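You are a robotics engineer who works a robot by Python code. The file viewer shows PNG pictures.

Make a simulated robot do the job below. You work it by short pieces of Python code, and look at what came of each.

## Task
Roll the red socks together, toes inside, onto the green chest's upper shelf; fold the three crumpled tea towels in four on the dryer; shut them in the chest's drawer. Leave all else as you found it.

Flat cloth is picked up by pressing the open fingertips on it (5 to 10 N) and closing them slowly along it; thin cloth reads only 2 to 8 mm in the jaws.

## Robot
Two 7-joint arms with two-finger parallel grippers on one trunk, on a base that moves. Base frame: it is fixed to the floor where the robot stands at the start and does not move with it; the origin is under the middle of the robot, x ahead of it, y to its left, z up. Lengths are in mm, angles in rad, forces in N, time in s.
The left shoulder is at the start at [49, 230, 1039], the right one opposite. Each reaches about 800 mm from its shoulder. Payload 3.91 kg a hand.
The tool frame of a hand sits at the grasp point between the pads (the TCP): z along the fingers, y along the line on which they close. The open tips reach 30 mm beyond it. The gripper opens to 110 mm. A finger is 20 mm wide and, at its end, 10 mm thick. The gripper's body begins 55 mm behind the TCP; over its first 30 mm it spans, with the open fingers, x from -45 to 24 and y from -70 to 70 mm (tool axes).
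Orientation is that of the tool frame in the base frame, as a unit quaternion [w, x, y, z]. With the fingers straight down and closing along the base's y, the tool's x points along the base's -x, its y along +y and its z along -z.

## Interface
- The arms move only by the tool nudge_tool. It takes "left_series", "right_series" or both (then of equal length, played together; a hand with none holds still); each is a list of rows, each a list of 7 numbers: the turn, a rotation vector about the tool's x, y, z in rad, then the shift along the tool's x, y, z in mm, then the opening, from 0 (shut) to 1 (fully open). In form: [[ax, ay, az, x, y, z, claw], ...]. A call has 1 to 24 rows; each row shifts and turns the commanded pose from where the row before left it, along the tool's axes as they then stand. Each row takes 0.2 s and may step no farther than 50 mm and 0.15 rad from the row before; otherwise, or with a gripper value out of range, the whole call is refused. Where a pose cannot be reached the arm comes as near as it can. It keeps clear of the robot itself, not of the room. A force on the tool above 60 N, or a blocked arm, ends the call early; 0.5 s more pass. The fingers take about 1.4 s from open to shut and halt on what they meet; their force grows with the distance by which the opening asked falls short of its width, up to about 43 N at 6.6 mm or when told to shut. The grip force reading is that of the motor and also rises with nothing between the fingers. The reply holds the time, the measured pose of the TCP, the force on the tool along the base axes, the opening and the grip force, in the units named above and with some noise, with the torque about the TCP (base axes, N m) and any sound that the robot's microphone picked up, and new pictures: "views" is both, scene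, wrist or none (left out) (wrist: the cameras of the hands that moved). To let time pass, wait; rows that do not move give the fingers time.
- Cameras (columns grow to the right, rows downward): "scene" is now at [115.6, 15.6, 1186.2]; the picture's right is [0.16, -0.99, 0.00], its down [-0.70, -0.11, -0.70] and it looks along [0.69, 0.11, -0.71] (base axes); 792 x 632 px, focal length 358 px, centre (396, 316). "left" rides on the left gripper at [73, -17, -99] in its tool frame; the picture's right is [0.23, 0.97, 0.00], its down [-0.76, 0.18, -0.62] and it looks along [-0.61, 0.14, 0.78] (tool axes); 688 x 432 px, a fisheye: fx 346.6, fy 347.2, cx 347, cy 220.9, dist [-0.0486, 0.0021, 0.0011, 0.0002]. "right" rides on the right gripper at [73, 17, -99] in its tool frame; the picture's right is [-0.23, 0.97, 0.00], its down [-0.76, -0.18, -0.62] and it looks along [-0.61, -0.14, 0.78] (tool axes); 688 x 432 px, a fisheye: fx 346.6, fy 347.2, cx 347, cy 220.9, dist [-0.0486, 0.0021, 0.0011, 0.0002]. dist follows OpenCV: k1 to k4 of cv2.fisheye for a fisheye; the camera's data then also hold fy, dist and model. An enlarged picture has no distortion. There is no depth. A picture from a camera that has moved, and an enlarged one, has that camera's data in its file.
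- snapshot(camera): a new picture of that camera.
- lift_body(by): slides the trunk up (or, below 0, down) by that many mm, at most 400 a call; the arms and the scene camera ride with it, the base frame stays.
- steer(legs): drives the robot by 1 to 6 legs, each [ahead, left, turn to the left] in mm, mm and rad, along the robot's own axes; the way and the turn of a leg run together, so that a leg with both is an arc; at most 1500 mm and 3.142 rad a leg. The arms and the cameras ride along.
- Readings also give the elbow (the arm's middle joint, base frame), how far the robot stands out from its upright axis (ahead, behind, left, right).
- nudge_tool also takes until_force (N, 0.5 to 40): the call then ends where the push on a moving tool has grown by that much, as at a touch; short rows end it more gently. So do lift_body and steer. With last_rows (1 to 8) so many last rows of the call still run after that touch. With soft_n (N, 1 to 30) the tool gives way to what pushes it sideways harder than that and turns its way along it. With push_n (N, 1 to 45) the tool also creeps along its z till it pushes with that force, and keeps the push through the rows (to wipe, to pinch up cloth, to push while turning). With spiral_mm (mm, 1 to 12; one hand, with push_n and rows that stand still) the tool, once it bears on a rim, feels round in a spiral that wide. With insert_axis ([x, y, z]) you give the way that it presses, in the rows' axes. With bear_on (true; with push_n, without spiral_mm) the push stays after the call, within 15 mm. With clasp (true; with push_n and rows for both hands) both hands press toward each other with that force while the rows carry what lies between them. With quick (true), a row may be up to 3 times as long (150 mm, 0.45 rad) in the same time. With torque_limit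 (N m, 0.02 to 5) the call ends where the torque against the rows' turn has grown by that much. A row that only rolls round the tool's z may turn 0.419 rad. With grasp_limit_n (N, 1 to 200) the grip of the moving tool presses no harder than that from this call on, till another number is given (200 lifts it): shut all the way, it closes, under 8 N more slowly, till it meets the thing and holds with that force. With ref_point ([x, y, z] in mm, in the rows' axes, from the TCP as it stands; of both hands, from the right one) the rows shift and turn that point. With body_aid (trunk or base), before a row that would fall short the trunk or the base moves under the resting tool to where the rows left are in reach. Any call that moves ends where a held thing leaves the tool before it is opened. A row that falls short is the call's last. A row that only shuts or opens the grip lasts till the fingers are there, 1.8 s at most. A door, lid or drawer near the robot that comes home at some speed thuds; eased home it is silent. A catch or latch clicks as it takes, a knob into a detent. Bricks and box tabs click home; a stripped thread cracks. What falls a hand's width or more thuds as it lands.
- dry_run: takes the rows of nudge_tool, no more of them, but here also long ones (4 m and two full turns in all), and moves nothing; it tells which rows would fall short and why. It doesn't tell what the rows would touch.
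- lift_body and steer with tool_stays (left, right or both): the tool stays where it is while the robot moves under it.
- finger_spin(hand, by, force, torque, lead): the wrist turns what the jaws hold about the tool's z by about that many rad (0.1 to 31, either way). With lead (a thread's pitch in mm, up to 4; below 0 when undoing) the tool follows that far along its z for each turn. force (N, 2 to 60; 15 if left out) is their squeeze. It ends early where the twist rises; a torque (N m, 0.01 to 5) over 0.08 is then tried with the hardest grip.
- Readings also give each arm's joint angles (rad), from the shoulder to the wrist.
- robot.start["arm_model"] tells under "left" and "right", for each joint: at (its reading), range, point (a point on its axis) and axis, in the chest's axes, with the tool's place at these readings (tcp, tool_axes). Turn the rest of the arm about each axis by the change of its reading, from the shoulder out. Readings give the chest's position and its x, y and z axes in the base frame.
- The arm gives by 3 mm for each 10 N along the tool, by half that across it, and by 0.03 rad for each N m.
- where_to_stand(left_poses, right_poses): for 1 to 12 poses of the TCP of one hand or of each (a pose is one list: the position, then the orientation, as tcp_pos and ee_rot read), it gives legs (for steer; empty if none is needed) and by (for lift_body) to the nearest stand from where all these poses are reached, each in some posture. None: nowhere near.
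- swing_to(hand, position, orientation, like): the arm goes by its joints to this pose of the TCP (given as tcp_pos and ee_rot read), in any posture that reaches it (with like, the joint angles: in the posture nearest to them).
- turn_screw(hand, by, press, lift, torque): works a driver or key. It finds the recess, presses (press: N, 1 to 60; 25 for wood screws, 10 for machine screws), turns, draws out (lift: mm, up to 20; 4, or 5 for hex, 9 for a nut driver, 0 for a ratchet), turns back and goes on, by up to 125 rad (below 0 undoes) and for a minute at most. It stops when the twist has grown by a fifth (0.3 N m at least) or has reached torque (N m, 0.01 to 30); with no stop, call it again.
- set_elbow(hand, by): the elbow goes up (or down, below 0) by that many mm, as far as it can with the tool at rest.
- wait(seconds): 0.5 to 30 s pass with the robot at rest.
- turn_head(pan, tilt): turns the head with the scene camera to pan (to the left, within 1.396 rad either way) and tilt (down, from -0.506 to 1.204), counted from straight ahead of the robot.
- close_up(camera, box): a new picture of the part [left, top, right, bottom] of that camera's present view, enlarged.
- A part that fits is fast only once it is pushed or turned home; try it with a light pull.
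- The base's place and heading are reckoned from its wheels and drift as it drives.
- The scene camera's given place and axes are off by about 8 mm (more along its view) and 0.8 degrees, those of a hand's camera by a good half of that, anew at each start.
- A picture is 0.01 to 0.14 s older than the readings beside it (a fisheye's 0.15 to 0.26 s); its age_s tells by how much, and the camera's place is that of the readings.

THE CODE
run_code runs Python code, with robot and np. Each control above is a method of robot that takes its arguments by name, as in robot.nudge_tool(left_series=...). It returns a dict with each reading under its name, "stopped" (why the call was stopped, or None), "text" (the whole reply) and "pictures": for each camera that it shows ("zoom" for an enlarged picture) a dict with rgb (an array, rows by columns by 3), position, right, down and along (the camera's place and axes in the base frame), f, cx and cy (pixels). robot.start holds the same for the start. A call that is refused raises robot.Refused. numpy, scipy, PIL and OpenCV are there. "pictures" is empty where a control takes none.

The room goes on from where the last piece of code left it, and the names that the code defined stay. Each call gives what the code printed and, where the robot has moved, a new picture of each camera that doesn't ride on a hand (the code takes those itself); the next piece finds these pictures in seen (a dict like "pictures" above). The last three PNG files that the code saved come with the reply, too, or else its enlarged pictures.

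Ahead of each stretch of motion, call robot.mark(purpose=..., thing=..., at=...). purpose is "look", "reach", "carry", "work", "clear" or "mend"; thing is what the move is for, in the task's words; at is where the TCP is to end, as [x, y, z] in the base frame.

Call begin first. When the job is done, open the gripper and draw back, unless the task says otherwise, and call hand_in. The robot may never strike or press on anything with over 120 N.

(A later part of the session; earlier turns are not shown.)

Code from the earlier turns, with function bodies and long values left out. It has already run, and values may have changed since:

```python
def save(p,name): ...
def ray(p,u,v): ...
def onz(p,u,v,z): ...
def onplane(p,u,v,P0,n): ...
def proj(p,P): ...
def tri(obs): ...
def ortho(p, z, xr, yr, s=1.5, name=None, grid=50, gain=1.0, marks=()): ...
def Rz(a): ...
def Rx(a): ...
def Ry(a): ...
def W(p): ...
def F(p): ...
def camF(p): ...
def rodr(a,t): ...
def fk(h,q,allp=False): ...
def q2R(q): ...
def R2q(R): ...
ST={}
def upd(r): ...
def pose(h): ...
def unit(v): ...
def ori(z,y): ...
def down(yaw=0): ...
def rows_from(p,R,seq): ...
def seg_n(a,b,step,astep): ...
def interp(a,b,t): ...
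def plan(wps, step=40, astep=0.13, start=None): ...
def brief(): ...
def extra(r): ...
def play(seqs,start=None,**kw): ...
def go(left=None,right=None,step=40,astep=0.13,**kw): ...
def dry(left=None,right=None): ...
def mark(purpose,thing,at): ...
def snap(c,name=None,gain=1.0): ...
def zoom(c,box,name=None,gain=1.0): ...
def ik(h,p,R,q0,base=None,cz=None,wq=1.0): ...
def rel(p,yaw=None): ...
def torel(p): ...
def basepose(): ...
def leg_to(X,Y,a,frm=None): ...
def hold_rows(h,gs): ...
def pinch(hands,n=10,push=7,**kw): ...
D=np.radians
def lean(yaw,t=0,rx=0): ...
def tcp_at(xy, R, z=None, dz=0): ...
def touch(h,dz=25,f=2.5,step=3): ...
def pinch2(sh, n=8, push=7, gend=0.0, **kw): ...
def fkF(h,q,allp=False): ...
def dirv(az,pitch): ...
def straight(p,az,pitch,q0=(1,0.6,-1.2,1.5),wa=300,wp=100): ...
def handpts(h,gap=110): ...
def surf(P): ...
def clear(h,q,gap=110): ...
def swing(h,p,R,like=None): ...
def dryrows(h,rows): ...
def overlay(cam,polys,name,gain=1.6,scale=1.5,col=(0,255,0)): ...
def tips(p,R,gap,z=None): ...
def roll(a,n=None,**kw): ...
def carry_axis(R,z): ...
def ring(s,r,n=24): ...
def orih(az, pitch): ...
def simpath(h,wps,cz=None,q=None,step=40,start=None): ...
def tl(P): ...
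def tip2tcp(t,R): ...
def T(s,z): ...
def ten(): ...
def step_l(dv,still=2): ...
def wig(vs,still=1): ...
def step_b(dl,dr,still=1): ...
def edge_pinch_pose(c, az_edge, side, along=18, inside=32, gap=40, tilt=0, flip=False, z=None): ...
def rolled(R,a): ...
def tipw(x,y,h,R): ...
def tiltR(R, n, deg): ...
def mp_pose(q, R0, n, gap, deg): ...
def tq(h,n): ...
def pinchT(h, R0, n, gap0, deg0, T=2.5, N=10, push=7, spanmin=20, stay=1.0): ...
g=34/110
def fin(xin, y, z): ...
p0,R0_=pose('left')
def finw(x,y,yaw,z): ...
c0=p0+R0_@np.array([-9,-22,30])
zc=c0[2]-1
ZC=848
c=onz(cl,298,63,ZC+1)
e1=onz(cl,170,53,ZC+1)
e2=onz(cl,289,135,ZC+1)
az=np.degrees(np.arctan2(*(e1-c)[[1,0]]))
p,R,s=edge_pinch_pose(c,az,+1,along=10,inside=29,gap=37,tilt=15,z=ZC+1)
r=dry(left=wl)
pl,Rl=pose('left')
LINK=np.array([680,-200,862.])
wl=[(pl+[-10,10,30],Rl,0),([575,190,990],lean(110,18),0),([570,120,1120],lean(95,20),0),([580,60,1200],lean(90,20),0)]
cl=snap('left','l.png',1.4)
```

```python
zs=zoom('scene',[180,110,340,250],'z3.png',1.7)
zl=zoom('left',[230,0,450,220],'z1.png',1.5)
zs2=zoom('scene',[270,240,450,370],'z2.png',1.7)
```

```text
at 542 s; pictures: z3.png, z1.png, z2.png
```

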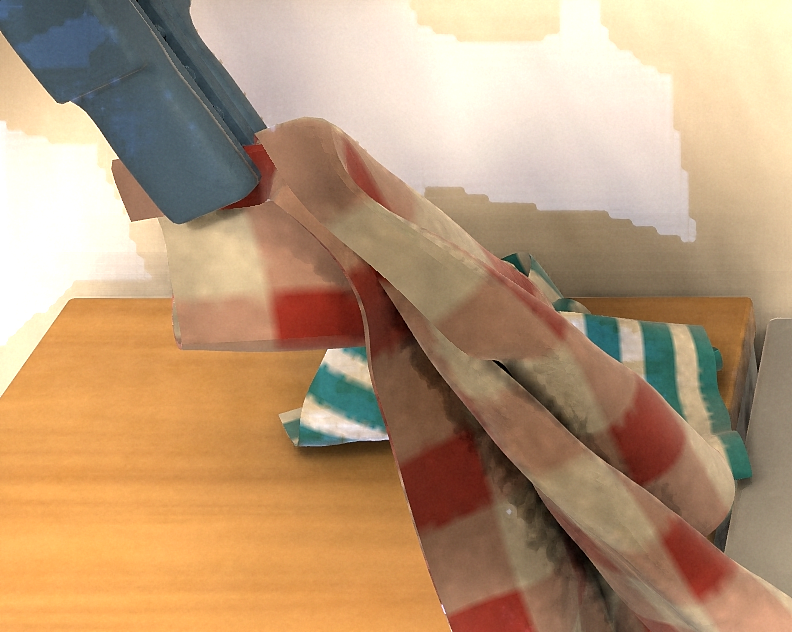

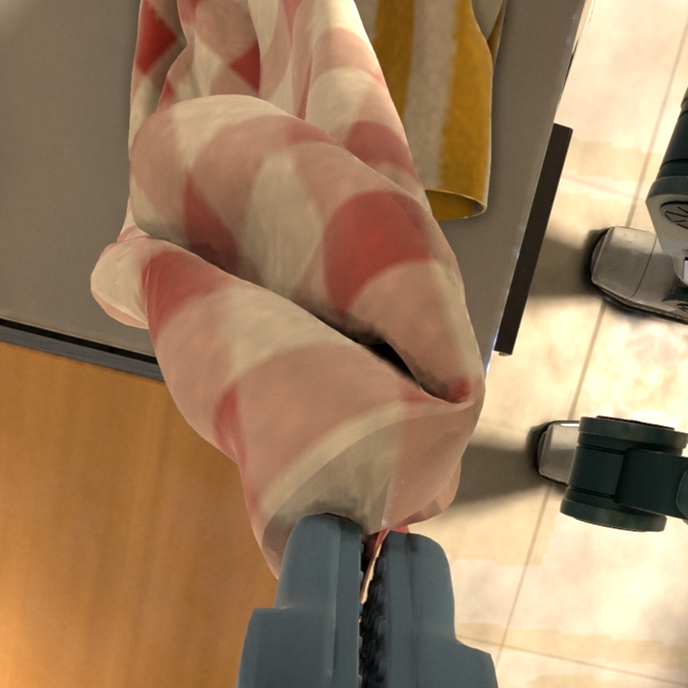

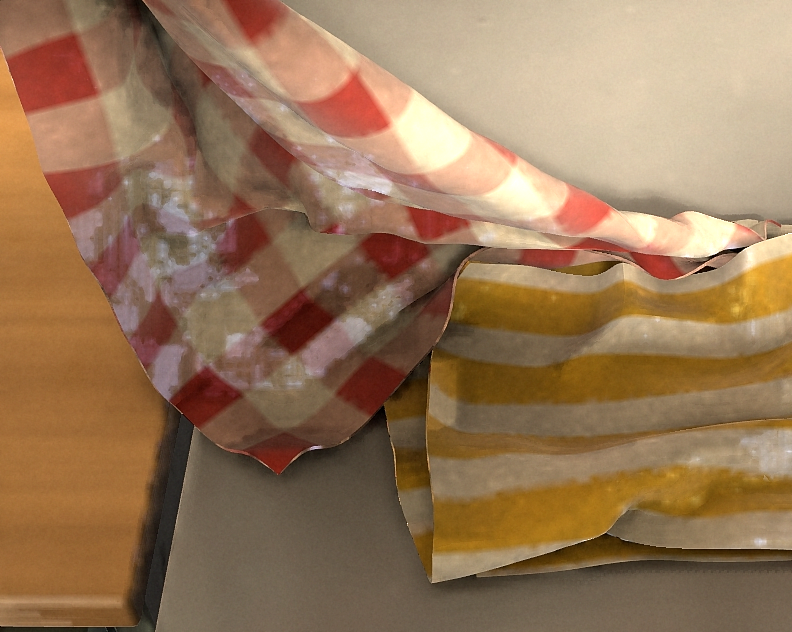

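```python
c=onz(zs2,279,474,853);e1=onz(zs2,185,415,855);e2=onz(zs2,375,415,855);print(c,e1,e2)
az=48
p,R,s=edge_pinch_pose(c+[4,-3,0],az,-1,along=12,inside=30,gap=38,tilt=35);print(p,s)
wr=[([555,-160,990],lean(-115,33),38/110),(p+[-18,-22,45],R,38/110)]
r=dry(right=wr)
if r['text'].startswith('every'):
    mark('reach','second corner of the red tea towel',p)
    go(right=wr,step=35)
brief()
cr=snap('right','r.png',1.4);ortho(cr,854,(520,700),(-120,60),3.6,'o.png',gain=1.6,grid=25)
```

```text
[572.55 -11.83 853.  ] [598.39  25.52 855.  ] [597.48 -45.62 855.  ]
[586.18 -20.58 881.74] 1
every row is in reach
  > right joints allow a turn about the tool's z of: [2.967, -5.236]
  > stops so far: 2
left p [ 579.85   59.21 1196.5 ] z [-0.0, -0.34, -0.94] y [-1.0, -0.0, 0.0] F [ 1.07 -0.13 -0.3 ] gap 2.6 gf 42.6 q [1.65, 0.78, -1.08, 1.69, -1.24, 1.82, -0.52]
right p [567.83 -42.27 927.9 ] z [0.39, 0.42, -0.82] y [0.74, -0.67, 0.0] F [1.11 0.09 0.9 ] gap 37.7 gf 0.1 q [1.57, 0.28, -1.92, 1.87, -2.24, 0.85, 1.06]
t 544.1 base [ 133.5 -107.9] -0.013 chest z 1190.9 stopped None
at 544 s; pictures: scene, r.png, o.png
```

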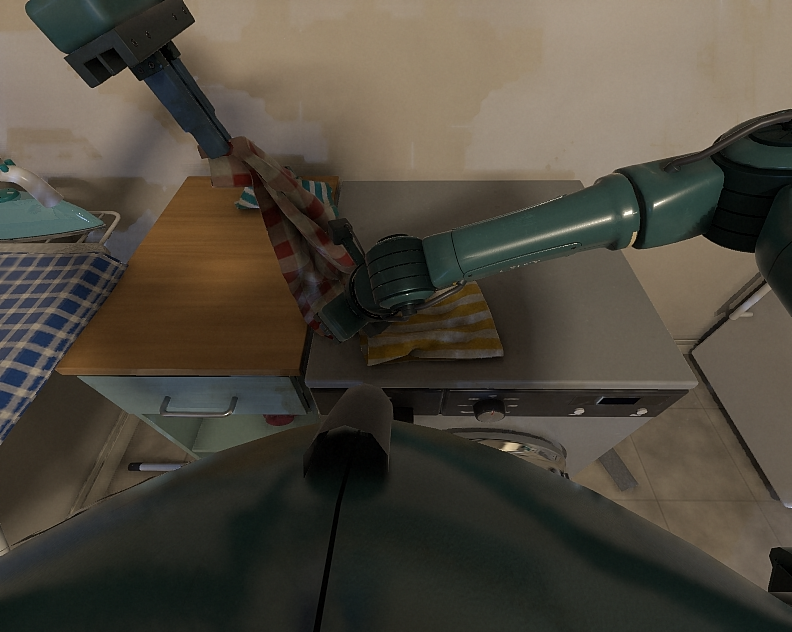

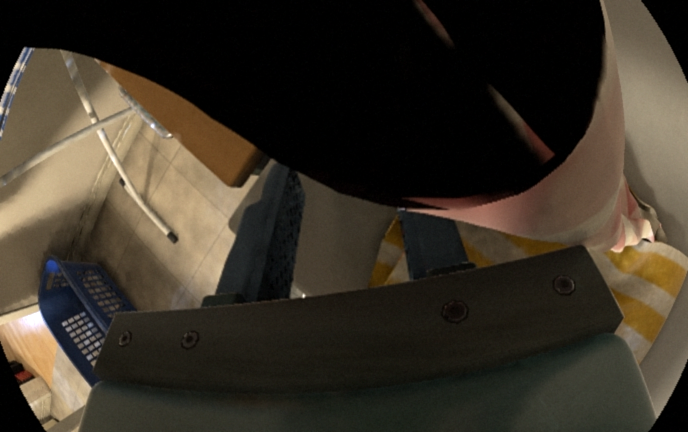

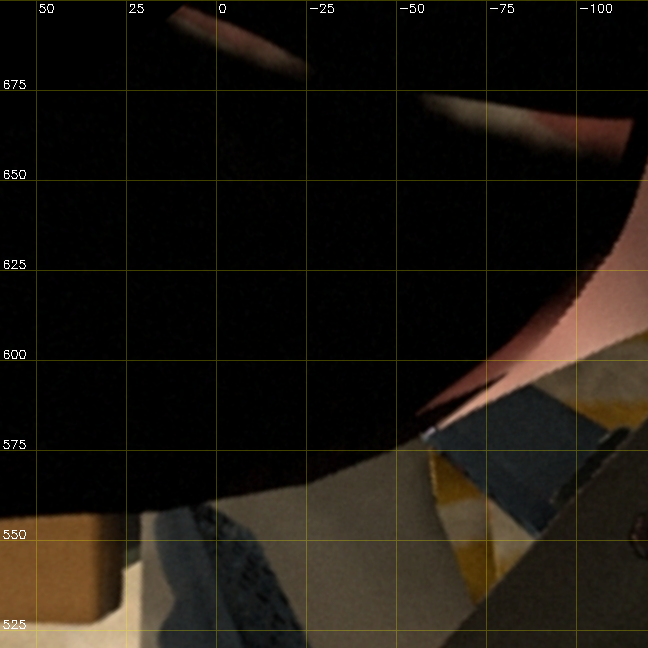

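```python
wl=[([660,80,1170],lean(100,22),0),([735,110,1070],lean(110,25),0)]
r=dry(left=wl)
if r['text'].startswith('every'): go(left=wl,step=28)
brief()
cr=snap('right','r.png',1.4);ortho(cr,854,(520,700),(-120,60),3.6,'o.png',gain=1.6,grid=25)
```

```text
every row is in reach
  > left joints allow a turn about the tool's z of: [2.269, -3.665]
  > stops so far: 2
left p [ 736.04  109.17 1069.  ] z [0.15, -0.4, -0.9] y [-0.94, -0.34, 0.0] F [ 0.41  0.01 -0.2 ] gap 2.6 gf 43.4 q [1.44, 0.68, -1.16, 1.18, -1.49, 1.51, -0.73]
right p [567.48 -42.15 927.6 ] z [0.39, 0.43, -0.82] y [0.74, -0.67, 0.0] F [ 0.97 -0.15  0.6 ] gap 37.7 gf 0.0 q [1.57, 0.27, -1.92, 1.87, -2.24, 0.85, 1.06]
t 547.2 base [ 133.6  -107.88] -0.013 chest z 1191.3 stopped None
at 547 s; pictures: scene, r.png, o.png
```

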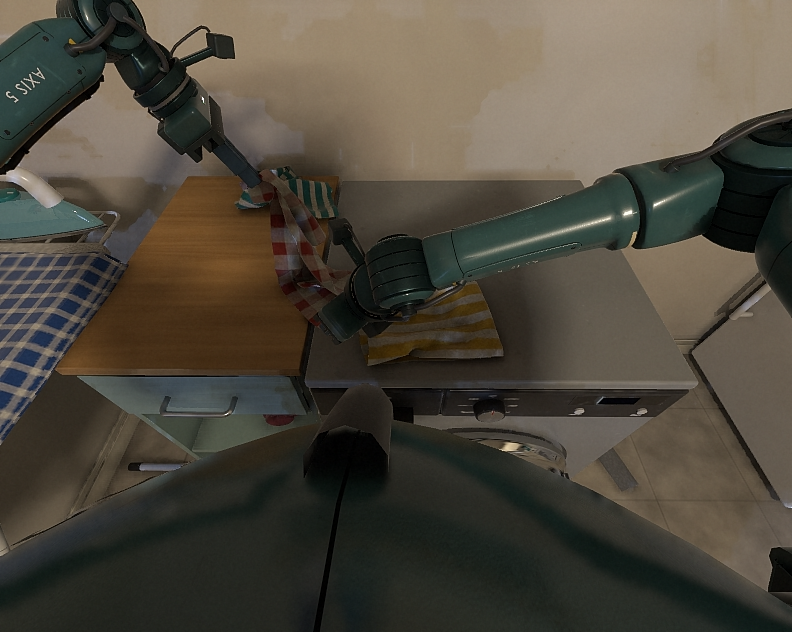

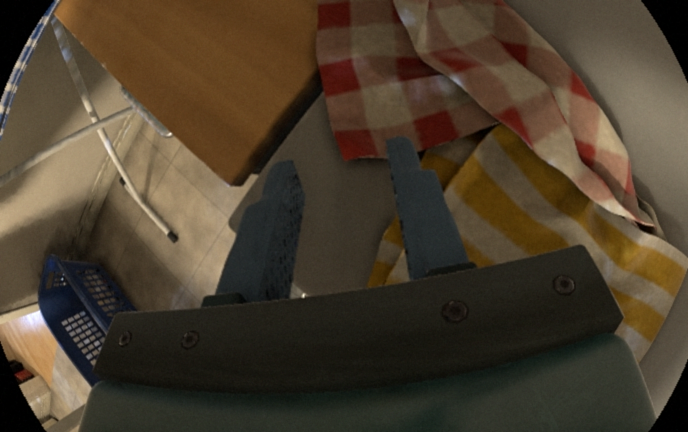

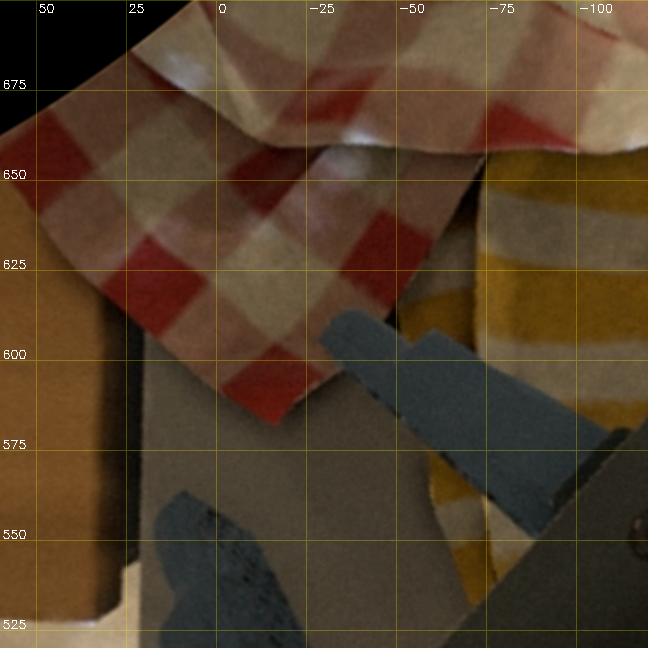

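```python
p,R,s=edge_pinch_pose(np.array([582,-17.]),50,-1,along=11,inside=29,gap=37,tilt=28);print(p,s)
go(right=[(p+[-3,-3,25],R,37/110),(p+[0,0,7],R,37/110)],step=20)
cr=snap('right','r0.png',1.4)
touch('right',dz=14,f=2.5)
pinch2({'right':s},n=7,push=7)
pr,Rr=pose('right')
mark('work','red tea towel, spread by two corners',[660,-235,1130])
go(right=[(pr+[-8,-8,40],Rr,0),(pr+[-10,-30,90],lean(-120,25),0)],step=25)
brief()
cr=snap('right','r.png',1.4)
```

```text
[593.17 -20.02 882.71] 1
  > right joints allow a turn about the tool's z of: [2.967, -4.189]
  > stops so far: 2
  > right joints allow a turn about the tool's z of: [2.967, -4.189]
  > stops so far: 2
  > stopped in row 5 (right hand): the force on the tool changed by as much as was asked; the commanded pose now lies on the row's line, as far along as the tool got
STOPPED stopped in row 5 (right hand): the force on the tool changed by as much as was asked; the commanded pose now lies on the row's line, as far along as the tool got
touch right [593.75 -20.41 881.1 ] [ 0.75 -0.11  1.  ]
  > right joints allow a turn about the tool's z of: [3.142, -4.014]
  > stops so far: 2
  > right joints allow a turn about the tool's z of: [2.618, -3.316]
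  > stops so far: 2
left p [ 735.66  110.21 1069.2 ] z [0.15, -0.4, -0.9] y [-0.94, -0.34, 0.0] F [ 0.68 -0.23 -0.2 ] gap 2.6 gf 43.5 q [1.44, 0.68, -1.16, 1.18, -1.49, 1.51, -0.73]
right p [597.5  -58.33 966.8 ] z [0.21, 0.36, -0.91] y [0.86, -0.51, -0.0] F [ 0.95 -0.06  0.2 ] gap 2.3 gf 5.3 q [1.67, 0.28, -1.86, 1.69, -1.67, 0.91, 0.41]
t 558.3 base [ 133.57 -107.78] -0.013 chest z 1191.3 stopped None
at 558 s; pictures: scene, r0.png, r.png
```

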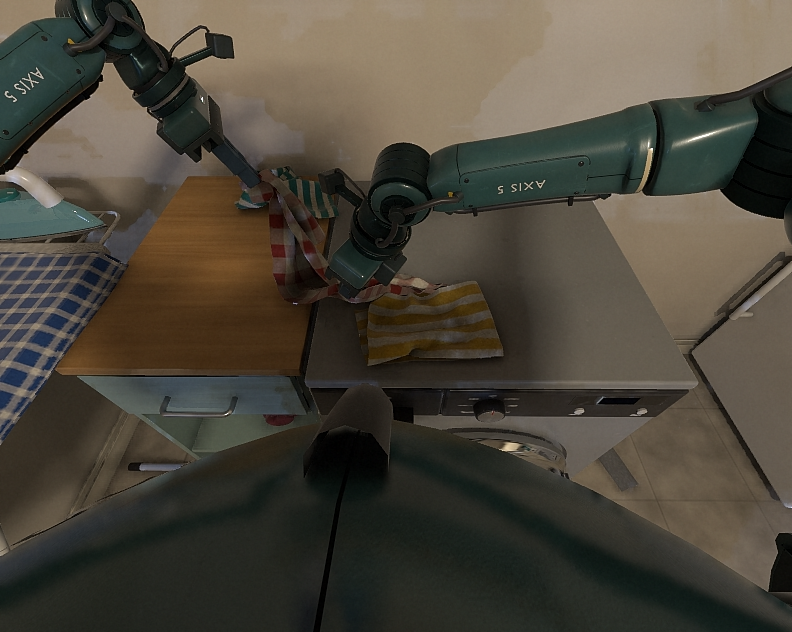

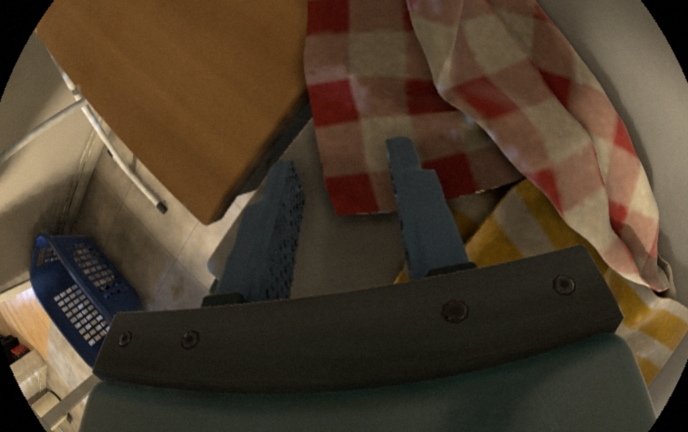

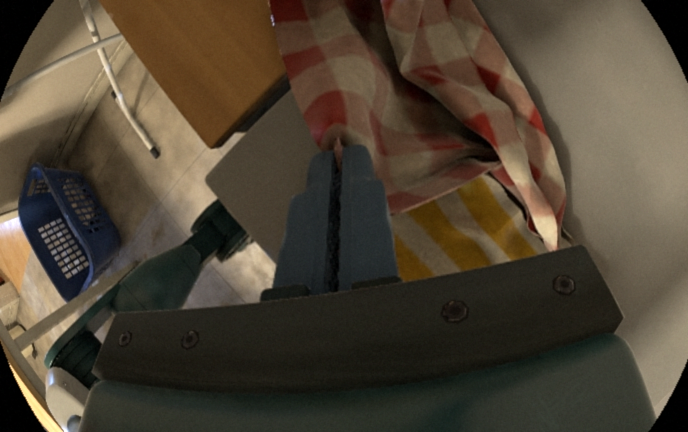

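```python
r=upd(robot.nudge_tool(right_series=hold_rows('right',[0,0,0]),grasp_limit_n=200));print(ST['right_finger_gap'],ST['right_grip_force'])
wl=[([715,140,1100],lean(100,22),0),([700,160,1125],lean(90,20),0)]
wr=[([640,-140,1050],lean(-105,22),0),([695,-215,1095],lean(-90,22),0)]
r=dry(left=wl,right=wr)
if r['text'].startswith('every'): go(left=wl,right=wr,step=28)
upd(robot.wait(seconds=0.5))
brief()
cl=snap('left','l.png',1.4);cs=snap('scene');zs=zoom('scene',[180,100,540,380],'z3.png',1.5)
```

```text
2.3 5.6
every row is in reach
  > left joints allow a turn about the tool's z of: [1.92, -4.014]
  > right joints allow a turn about the tool's z of: [4.189, -2.094]
  > stops so far: 2
left p [ 699.69  159.78 1125.2 ] z [-0.0, -0.34, -0.94] y [-1.0, -0.0, 0.0] F [ 0.57 -0.57 -0.2 ] gap 2.6 gf 42.7 q [1.57, 0.72, -1.15, 1.13, -1.43, 1.8, -1.09]
right p [ 695.03 -214.71 1095.3 ] z [0.0, 0.37, -0.93] y [1.0, -0.0, 0.0] F [0.7  0.08 0.  ] gap 2.3 gf 5.1 q [1.75, 0.49, -1.61, 1.22, -1.15, 1.41, -0.86]
t 562.0 base [ 133.57 -107.78] -0.013 chest z 1191.1 stopped None
at 562 s; pictures: scene, l.png, z3.png
```

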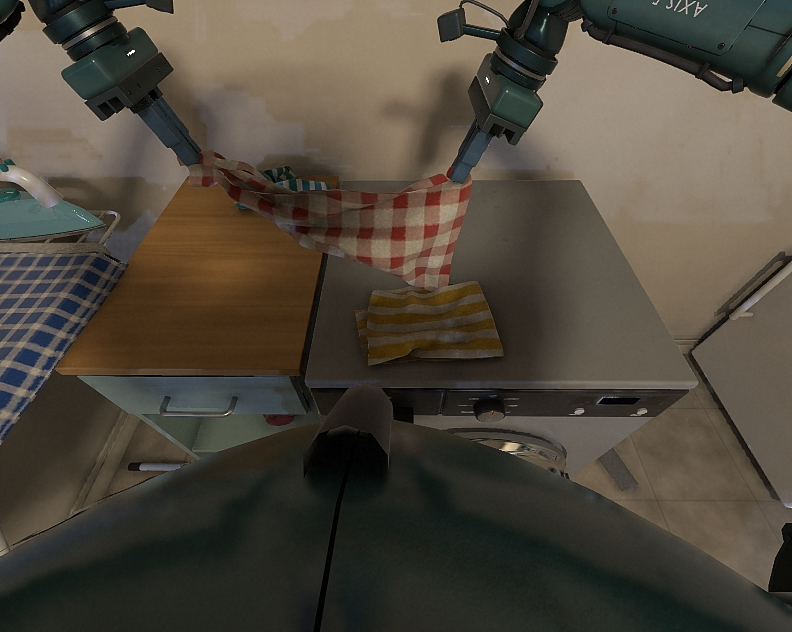

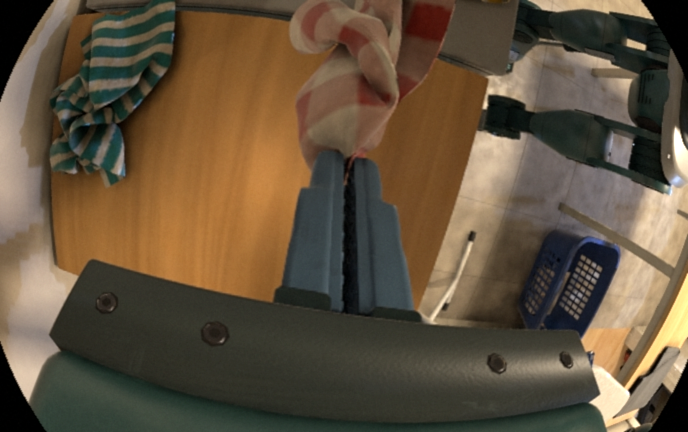

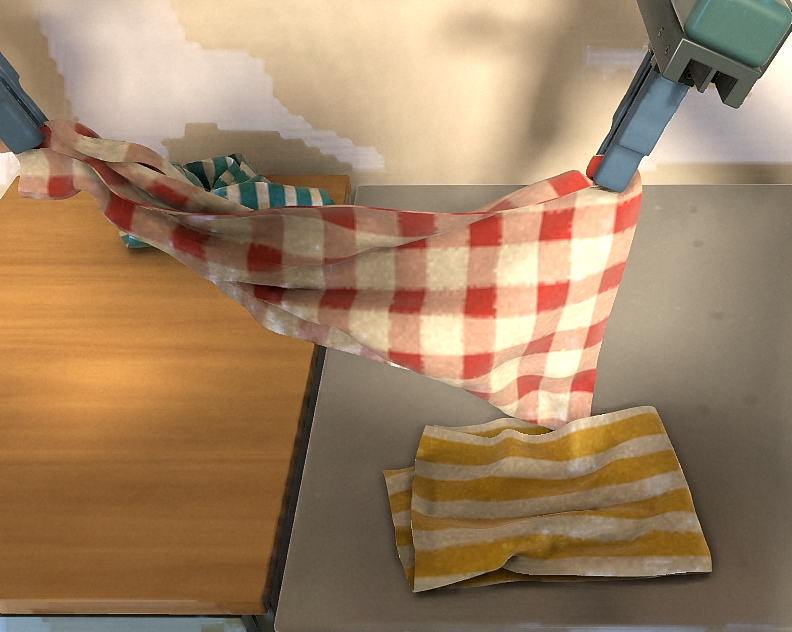

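```python
zs=zoom('scene',[175,130,345,265],'z3.png',1.9)
zl=zoom('left',[260,0,470,170],'z1.png',1.6)
zr=zoom('right',[180,0,480,30],'z2.png',1.6)
```

```text
at 562 s; pictures: z3.png, z1.png, z2.png
```

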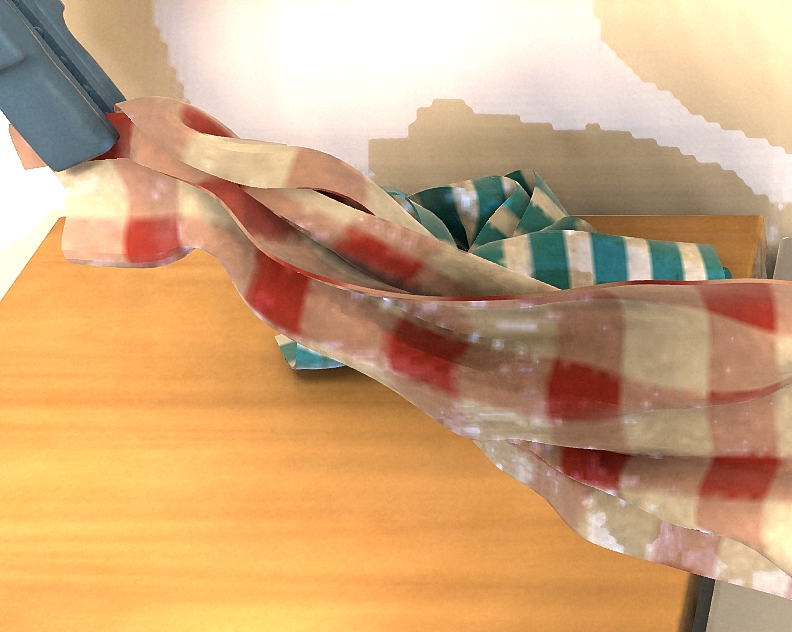

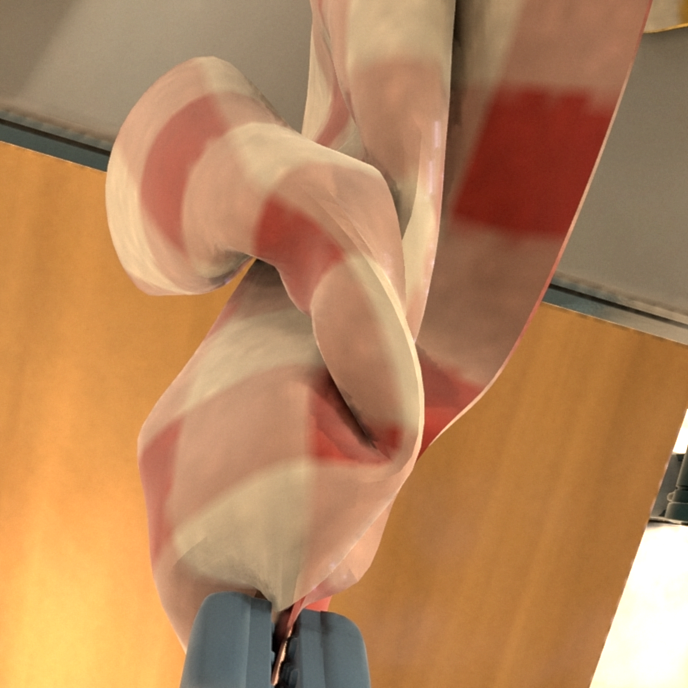

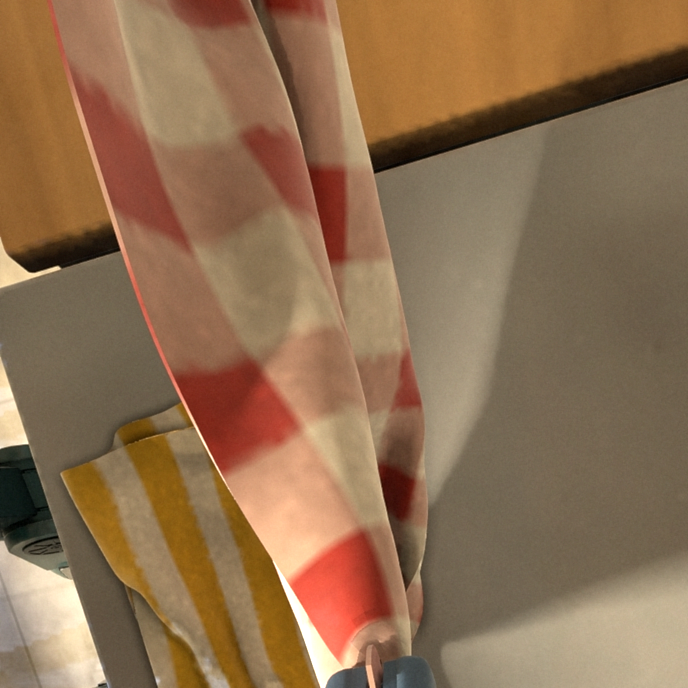

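```python
Rl=lean(90,5)
pl=tcp_at((640,150),Rl,z=852)
wl=[([670,150,1000],lean(90,15),0),(pl,Rl,0)]
wr=[([705,-212,1040],lean(-90,22),0),([712,-208,990],lean(-90,22),0)]
mark('mend','corner of the red tea towel',pl)
r=dry(left=wl,right=wr)
if r['text'].startswith('every'): go(left=wl,right=wr,step=28)
print(F(ST['left_ft_force']))
go(left=[(pl+[0,0,2],Rl,0.15),(pl+[0,2,5],Rl,0.33),(pl+[-4,14,28],Rl,0.34),(pl+[-6,22,45],Rl,0.34)],step=12)
brief()
cl=snap('left','l.png',1.4);cs=snap('scene');zs=zoom('scene',[190,200,390,350],'z3.png',1.5)
```

```text
every row is in reach
  > left joints allow a turn about the tool's z of: [2.094, -3.84]
  > right joints allow a turn about the tool's z of: [4.363, -2.094]
  > stops so far: 2
[1.02 1.21 5.9 ]
  > left joints allow a turn about the tool's z of: [2.094, -3.84]
  > stops so far: 2
left p [633.68 165.79 924.8 ] z [-0.01, -0.09, -1.0] y [-1.0, 0.0, 0.01] F [ 0.12 -0.07 -0.2 ] gap 36.0 gf 0.1 q [1.22, 0.9, -1.31, 1.57, -1.71, 1.51, -0.92]
right p [ 711.74 -207.12  989.7 ] z [-0.0, 0.38, -0.93] y [1.0, 0.01, 0.0] F [ 0.9  -0.28  0.1 ] gap 2.3 gf 5.5 q [1.59, 0.44, -1.69, 1.14, -1.2, 1.24, -0.96]
t 566.7 base [ 133.6  -107.88] -0.013 chest z 1190.2 stopped None
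at 567 s; pictures: scene, l.png, z3.png
```

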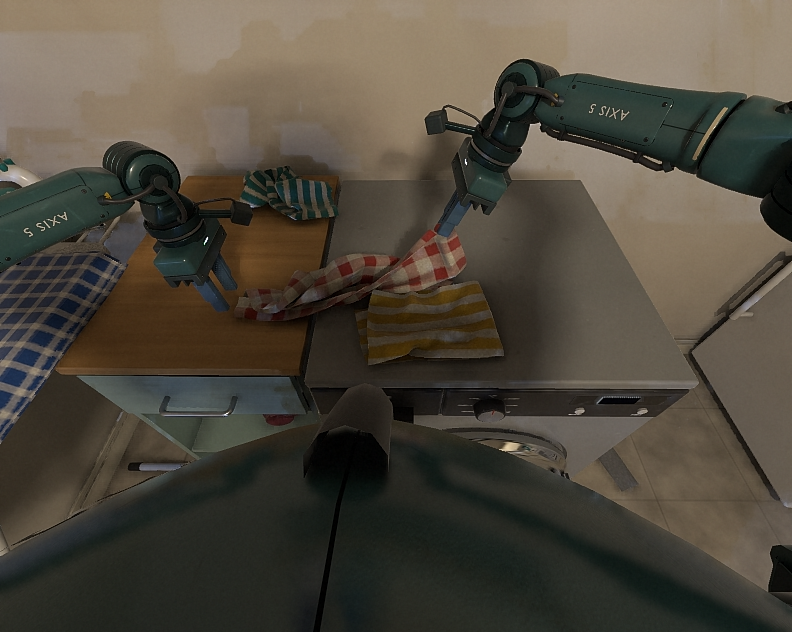

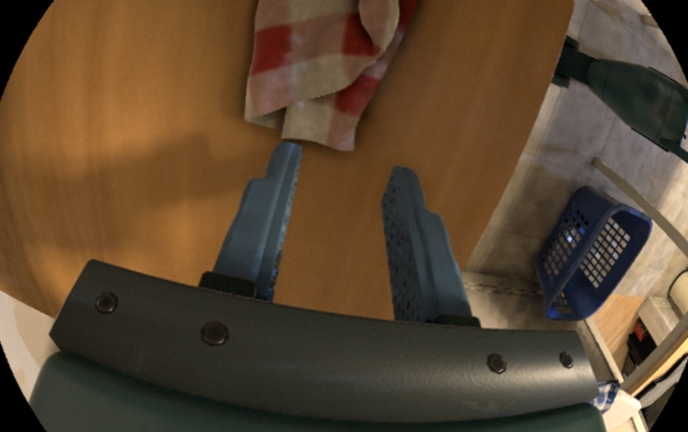

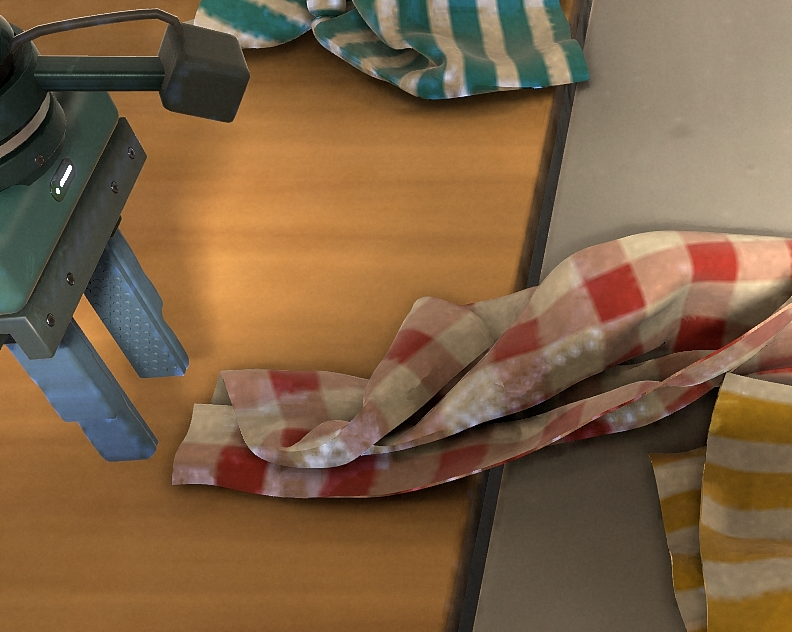

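```python
c=onz(cl,354,150,ZC+3);e1=onz(cl,385,70,ZC+3);e2=onz(cl,282,139,ZC+4);print(c,e1,e2,[onz(cl,u,v,ZC+14).round() for u,v in[(245,120),(300,100),(350,88)]])
az=np.degrees(np.arctan2(*(e1-c)[[1,0]]));print(az)
p,R,s=edge_pinch_pose(c,-93,+1,along=6,inside=25,gap=33,tilt=0,z=ZC+1);print(p,s)
mark('mend','corner of the red tea towel',p)
go(left=[(p+[0,3,25],R,33/110),(p+[0,0,9],R,33/110)],step=20)
brief()
cl=snap('left','l.png',1.4);zl=zoom('left',[260,90,440,240],'z1.png',1.6)
```

```text
[626.38 170.72 851.  ] [621.49 122.96 851.  ] [666.45 171.83 852.  ] [array([686., 161., 862.]), array([660., 146., 862.]), array([638., 135., 862.])]
-95.85460636457084
[634.56 164.28 879.  ] -1
  > left joints allow a turn about the tool's z of: [2.094, -4.014]
  > stops so far: 2
left p [634.65 164.5  887.4 ] z [-0.01, 0.0, -1.0] y [-1.0, 0.05, 0.01] F [ 0.03 -0.1  -0.1 ] gap 33.1 gf 0.1 q [1.19, 0.85, -1.37, 1.54, -1.82, 1.48, -0.93]
right p [ 711.61 -207.05  989.8 ] z [-0.0, 0.38, -0.93] y [1.0, 0.01, 0.0] F [ 0.66 -0.13  0.1 ] gap 2.3 gf 5.4 q [1.59, 0.44, -1.69, 1.14, -1.2, 1.24, -0.96]
t 567.7 base [ 133.57 -107.78] -0.013 chest z 1190.2 stopped None
at 568 s; pictures: scene, l.png, z1.png
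```

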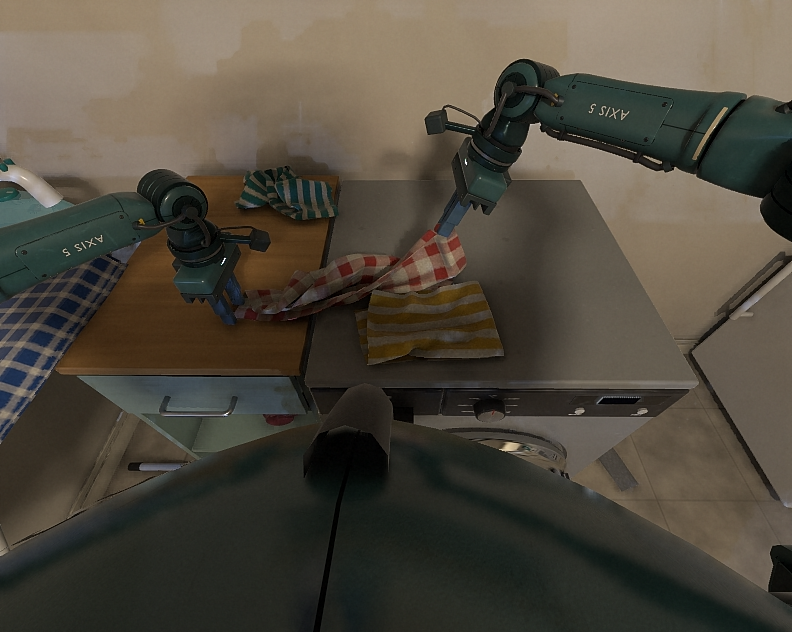

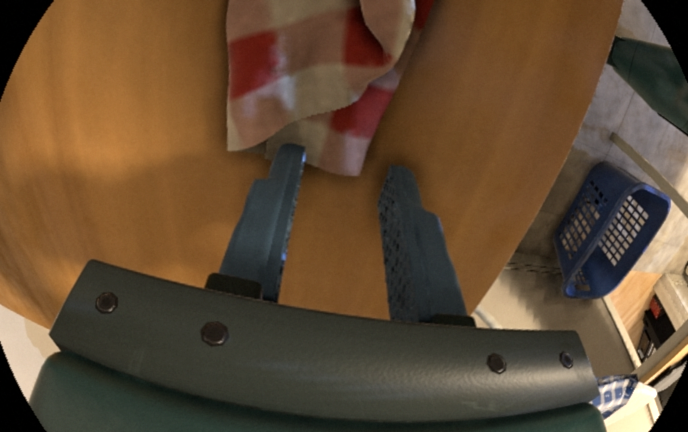

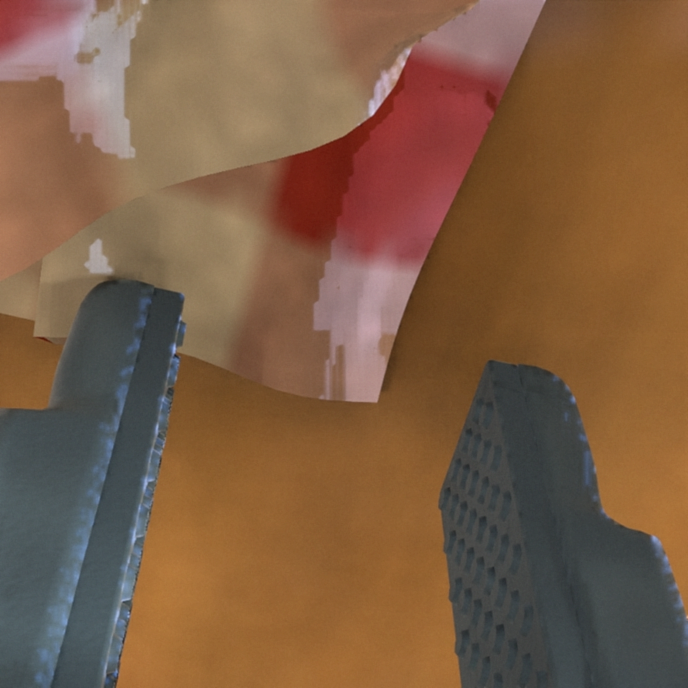

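```python
go(left=[(p+[0,-5,8],R,33/110)],step=20)
touch('left',dz=14,f=2.5)
pinch2({'left':s},n=7,push=7)
print(ST['left_finger_gap'],ST['left_grip_force'])
pl,Rl=pose('left')
wl=[(pl+[0,4,40],Rl,0),([670,168,1020],lean(90,5),0),([700,172,1135],lean(90,8),0)]
wr=[([710,-210,1000],lean(-90,22),0),([702,-215,1045],lean(-90,22),0),([697,-218,1095],lean(-90,22),0)]
mark('work','red tea towel, spread by two corners',[700,172,1135])
r=dry(left=wl,right=wr)
if r['text'].startswith('every'): go(left=wl,right=wr,step=30)
upd(robot.wait(seconds=0.5))
brief()
cl=snap('left','l.png',1.4);cs=snap('scene');zs=zoom('scene',[160,90,540,380],'z3.png',1.5)
```

```text
> left joints allow a turn about the tool's z of: [2.094, -4.014]
  > stops so far: 2
  > left joints allow a turn about the tool's z of: [2.094, -4.014]
  > stops so far: 2
  > stopped in row 4 (left hand): the force on the tool changed by as much as was asked; the commanded pose now lies on the row's line, as far along as the tool got
STOPPED stopped in row 4 (left hand): the force on the tool changed by as much as was asked; the commanded pose now lies on the row's line, as far along as the tool got
touch left [634.82 158.85 883.7 ] [ 0.3  -0.33  0.8 ]
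  > left joints allow a turn about the tool's z of: [2.094, -4.014]
  > stops so far: 2
0.0 0.0
every row is in reach
  > left joints allow a turn about the tool's z of: [1.92, -4.014]
  > right joints allow a turn about the tool's z of: [4.189, -2.094]
  > stops so far: 2
left p [ 699.74  171.18 1131.7 ] z [0.0, -0.13, -0.99] y [-1.0, 0.0, -0.0] F [ 0.53 -0.06 -0.1 ] gap 0.0 gf 0.1 q [1.66, 0.69, -1.28, 1.14, -1.53, 1.86, -1.08]
right p [ 697.62 -217.43 1095.  ] z [-0.0, 0.38, -0.93] y [1.0, 0.01, 0.0] F [0.8  0.11 0.1 ] gap 2.3 gf 4.4 q [1.75, 0.49, -1.62, 1.2, -1.14, 1.41, -0.88]
t 579.0 base [ 133.6  -107.88] -0.013 chest z 1189.9 stopped None
at 579 s; pictures: scene, l.png, z3.png
```

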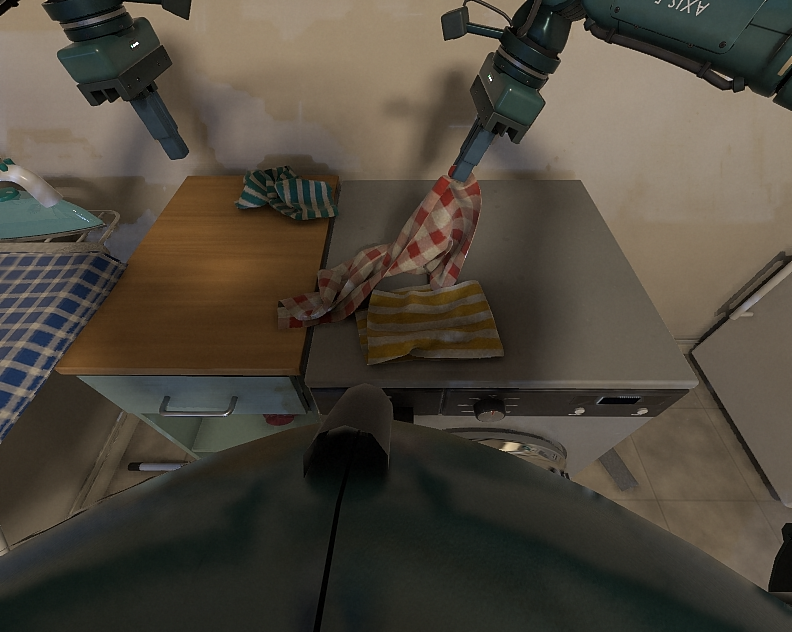

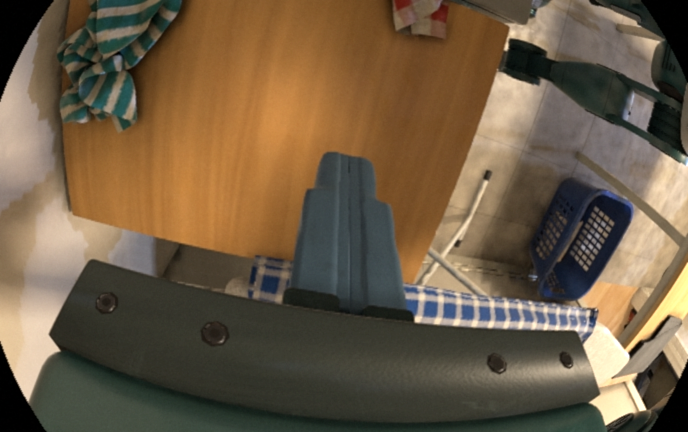

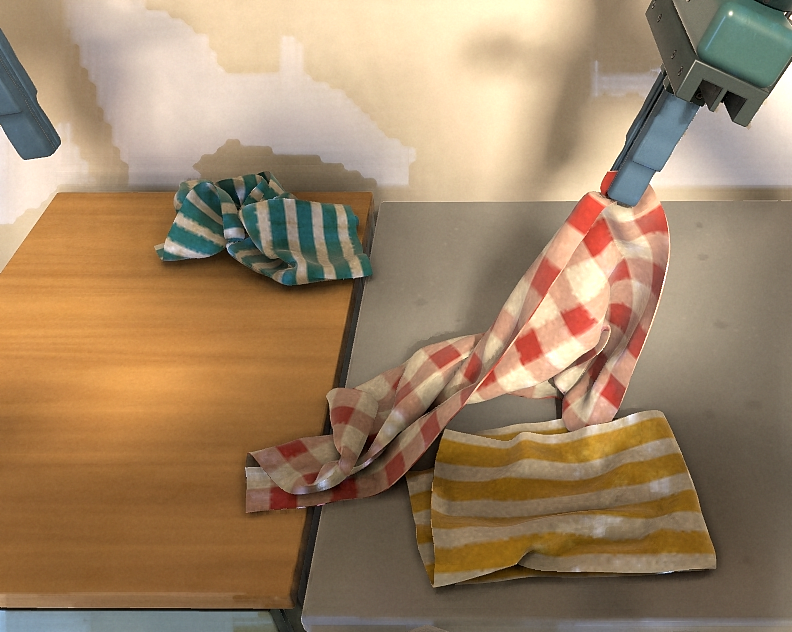

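```python
Rl=lean(90,20)
mark('mend','corner of the red tea towel',[625,75,885])
go(left=[([640,85,950],Rl,0.36)],step=35)
brief()
cl=snap('left','l.png',1.5);zl=zoom('left',[210,0,490,170],'z1.png',1.6);zs=zoom('scene',[265,230,405,345],'z3.png',1.6)
```

```text
> left joints allow a turn about the tool's z of: [2.094, -3.84]
  > stops so far: 2
left p [639.53  84.53 949.9 ] z [-0.01, -0.35, -0.94] y [-1.0, -0.0, 0.01] F [ 0.66 -0.13  0.1 ] gap 39.7 gf 0.0 q [1.23, 0.82, -1.27, 1.57, -1.53, 1.38, -0.87]
right p [ 697.53 -217.45 1094.9 ] z [0.0, 0.38, -0.93] y [1.0, -0.0, 0.0] F [ 0.97 -0.15 -0.3 ] gap 2.3 gf 5.4 q [1.75, 0.49, -1.62, 1.21, -1.14, 1.41, -0.87]
t 580.7 base [ 133.6  -107.88] -0.013 chest z 1189.9 stopped None
at 581 s; pictures: scene, l.png, z1.png, z3.png
```

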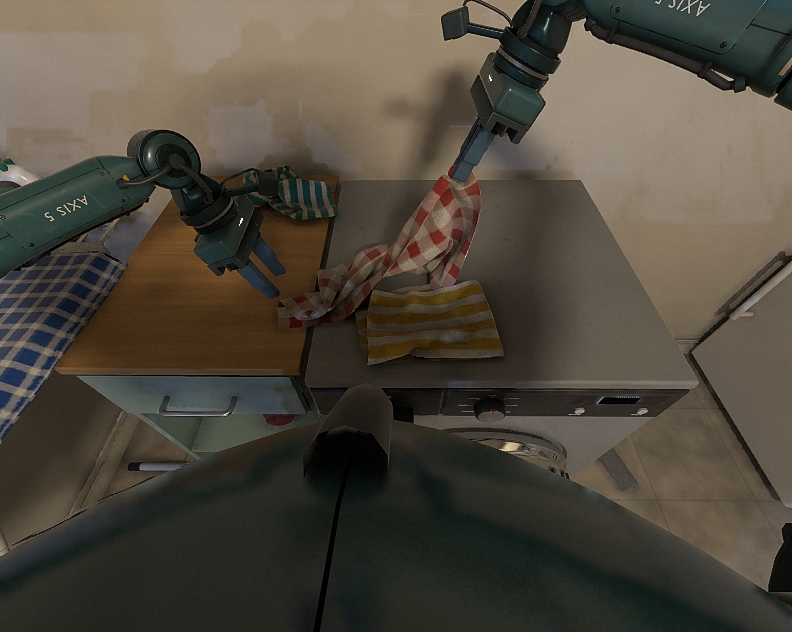

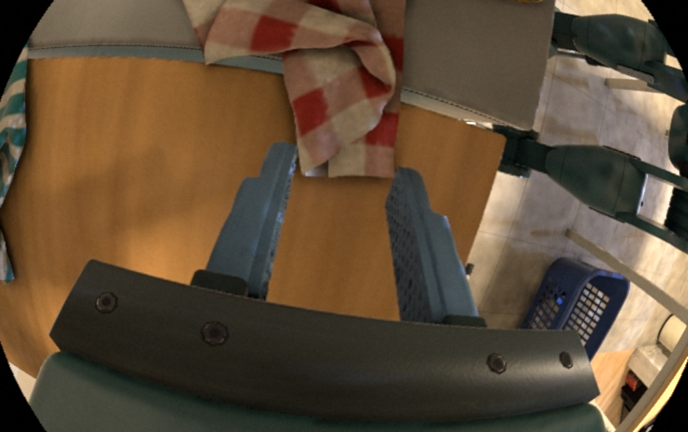

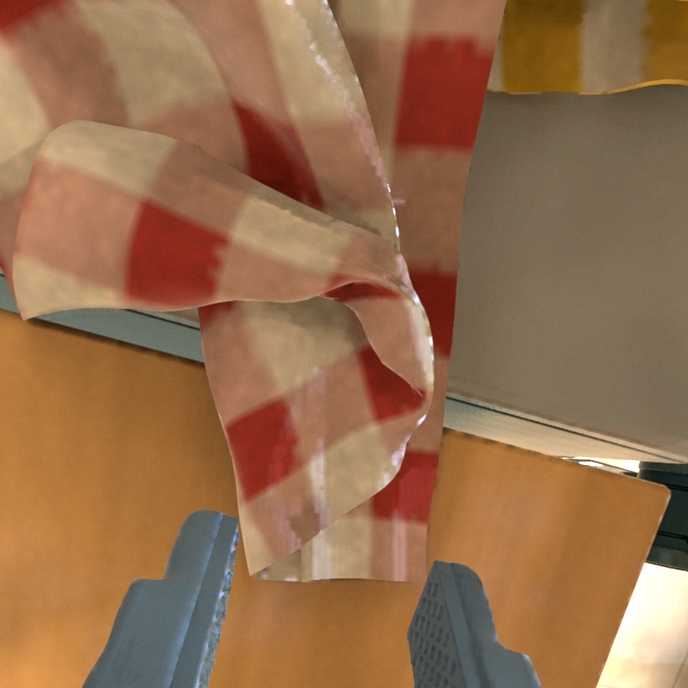

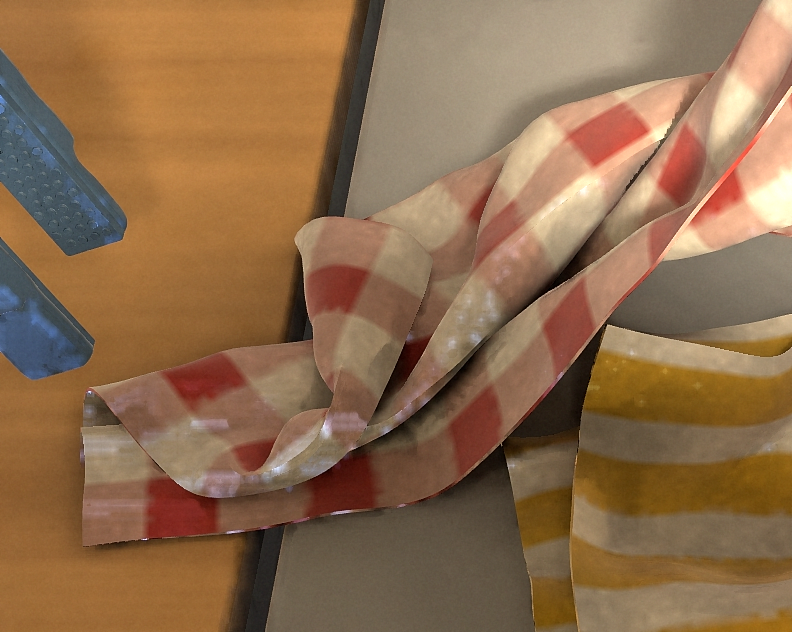

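```python
c=onz(zl,426,581,852);e1=onz(zl,441,420,852);e2=onz(zl,305,581,853);print(c,e1,e2,[onz(zl,u,v,862).round() for u,v in[(250,575),(330,525),(400,470)]])
az=np.degrees(np.arctan2(*(e1-c)[[1,0]]));print(az)
az=-95
e=np.array([np.cos(D(az)),np.sin(D(az))]);n=np.array([-e[1],e[0]])
R0=lean(az+180,0);q=np.r_[c[:2]+e*9+n*26,853]
p,R=mp_pose(q,R0,n,36,2.5)
go(left=[(p+[0,3,25],R,36/110),(p+[0,0,7],R,36/110)],step=20)
zl2=zoom('left',[260,90,440,240],'z1.png',1.6)
touch('left',dz=14,f=2.5)
pinchT('left',R0,n,36,2.5,T=1.2,N=8)
r=upd(robot.nudge_tool(left_series=hold_rows('left',[0,0])));print(ST['left_finger_gap'],ST['left_grip_force'])
zl3=zoom('left',[260,60,440,210],'z2.png',1.6)
```

```text
[599.32  84.09 852.  ] [607.95  33.71 852.  ] [639.5   92.04 853.  ] [array([658.,  92., 862.]), array([636.,  72., 862.]), array([619.,  51., 862.])]
-80.27250417641862
  > left joints allow a turn about the tool's z of: [2.269, -4.014]
  > stops so far: 2
  > left joints allow a turn about the tool's z of: [2.269, -4.014]
  > stops so far: 2
  > stopped in row 5 (left hand): the force on the tool changed by as much as was asked; the commanded pose now lies on the row's line, as far along as the tool got
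STOPPED stopped in row 5 (left hand): the force on the tool changed by as much as was asked; the commanded pose now lies on the row's line, as far along as the tool got
touch left [605.91  74.38 882.3 ] [0.  0.  1.2]
  > left joints allow a turn about the tool's z of: [2.269, -4.189]
  > stops so far: 2
gap 1.2 0.3
1.2 0.1
at 591 s; pictures: scene, z1.png, z2.png
```

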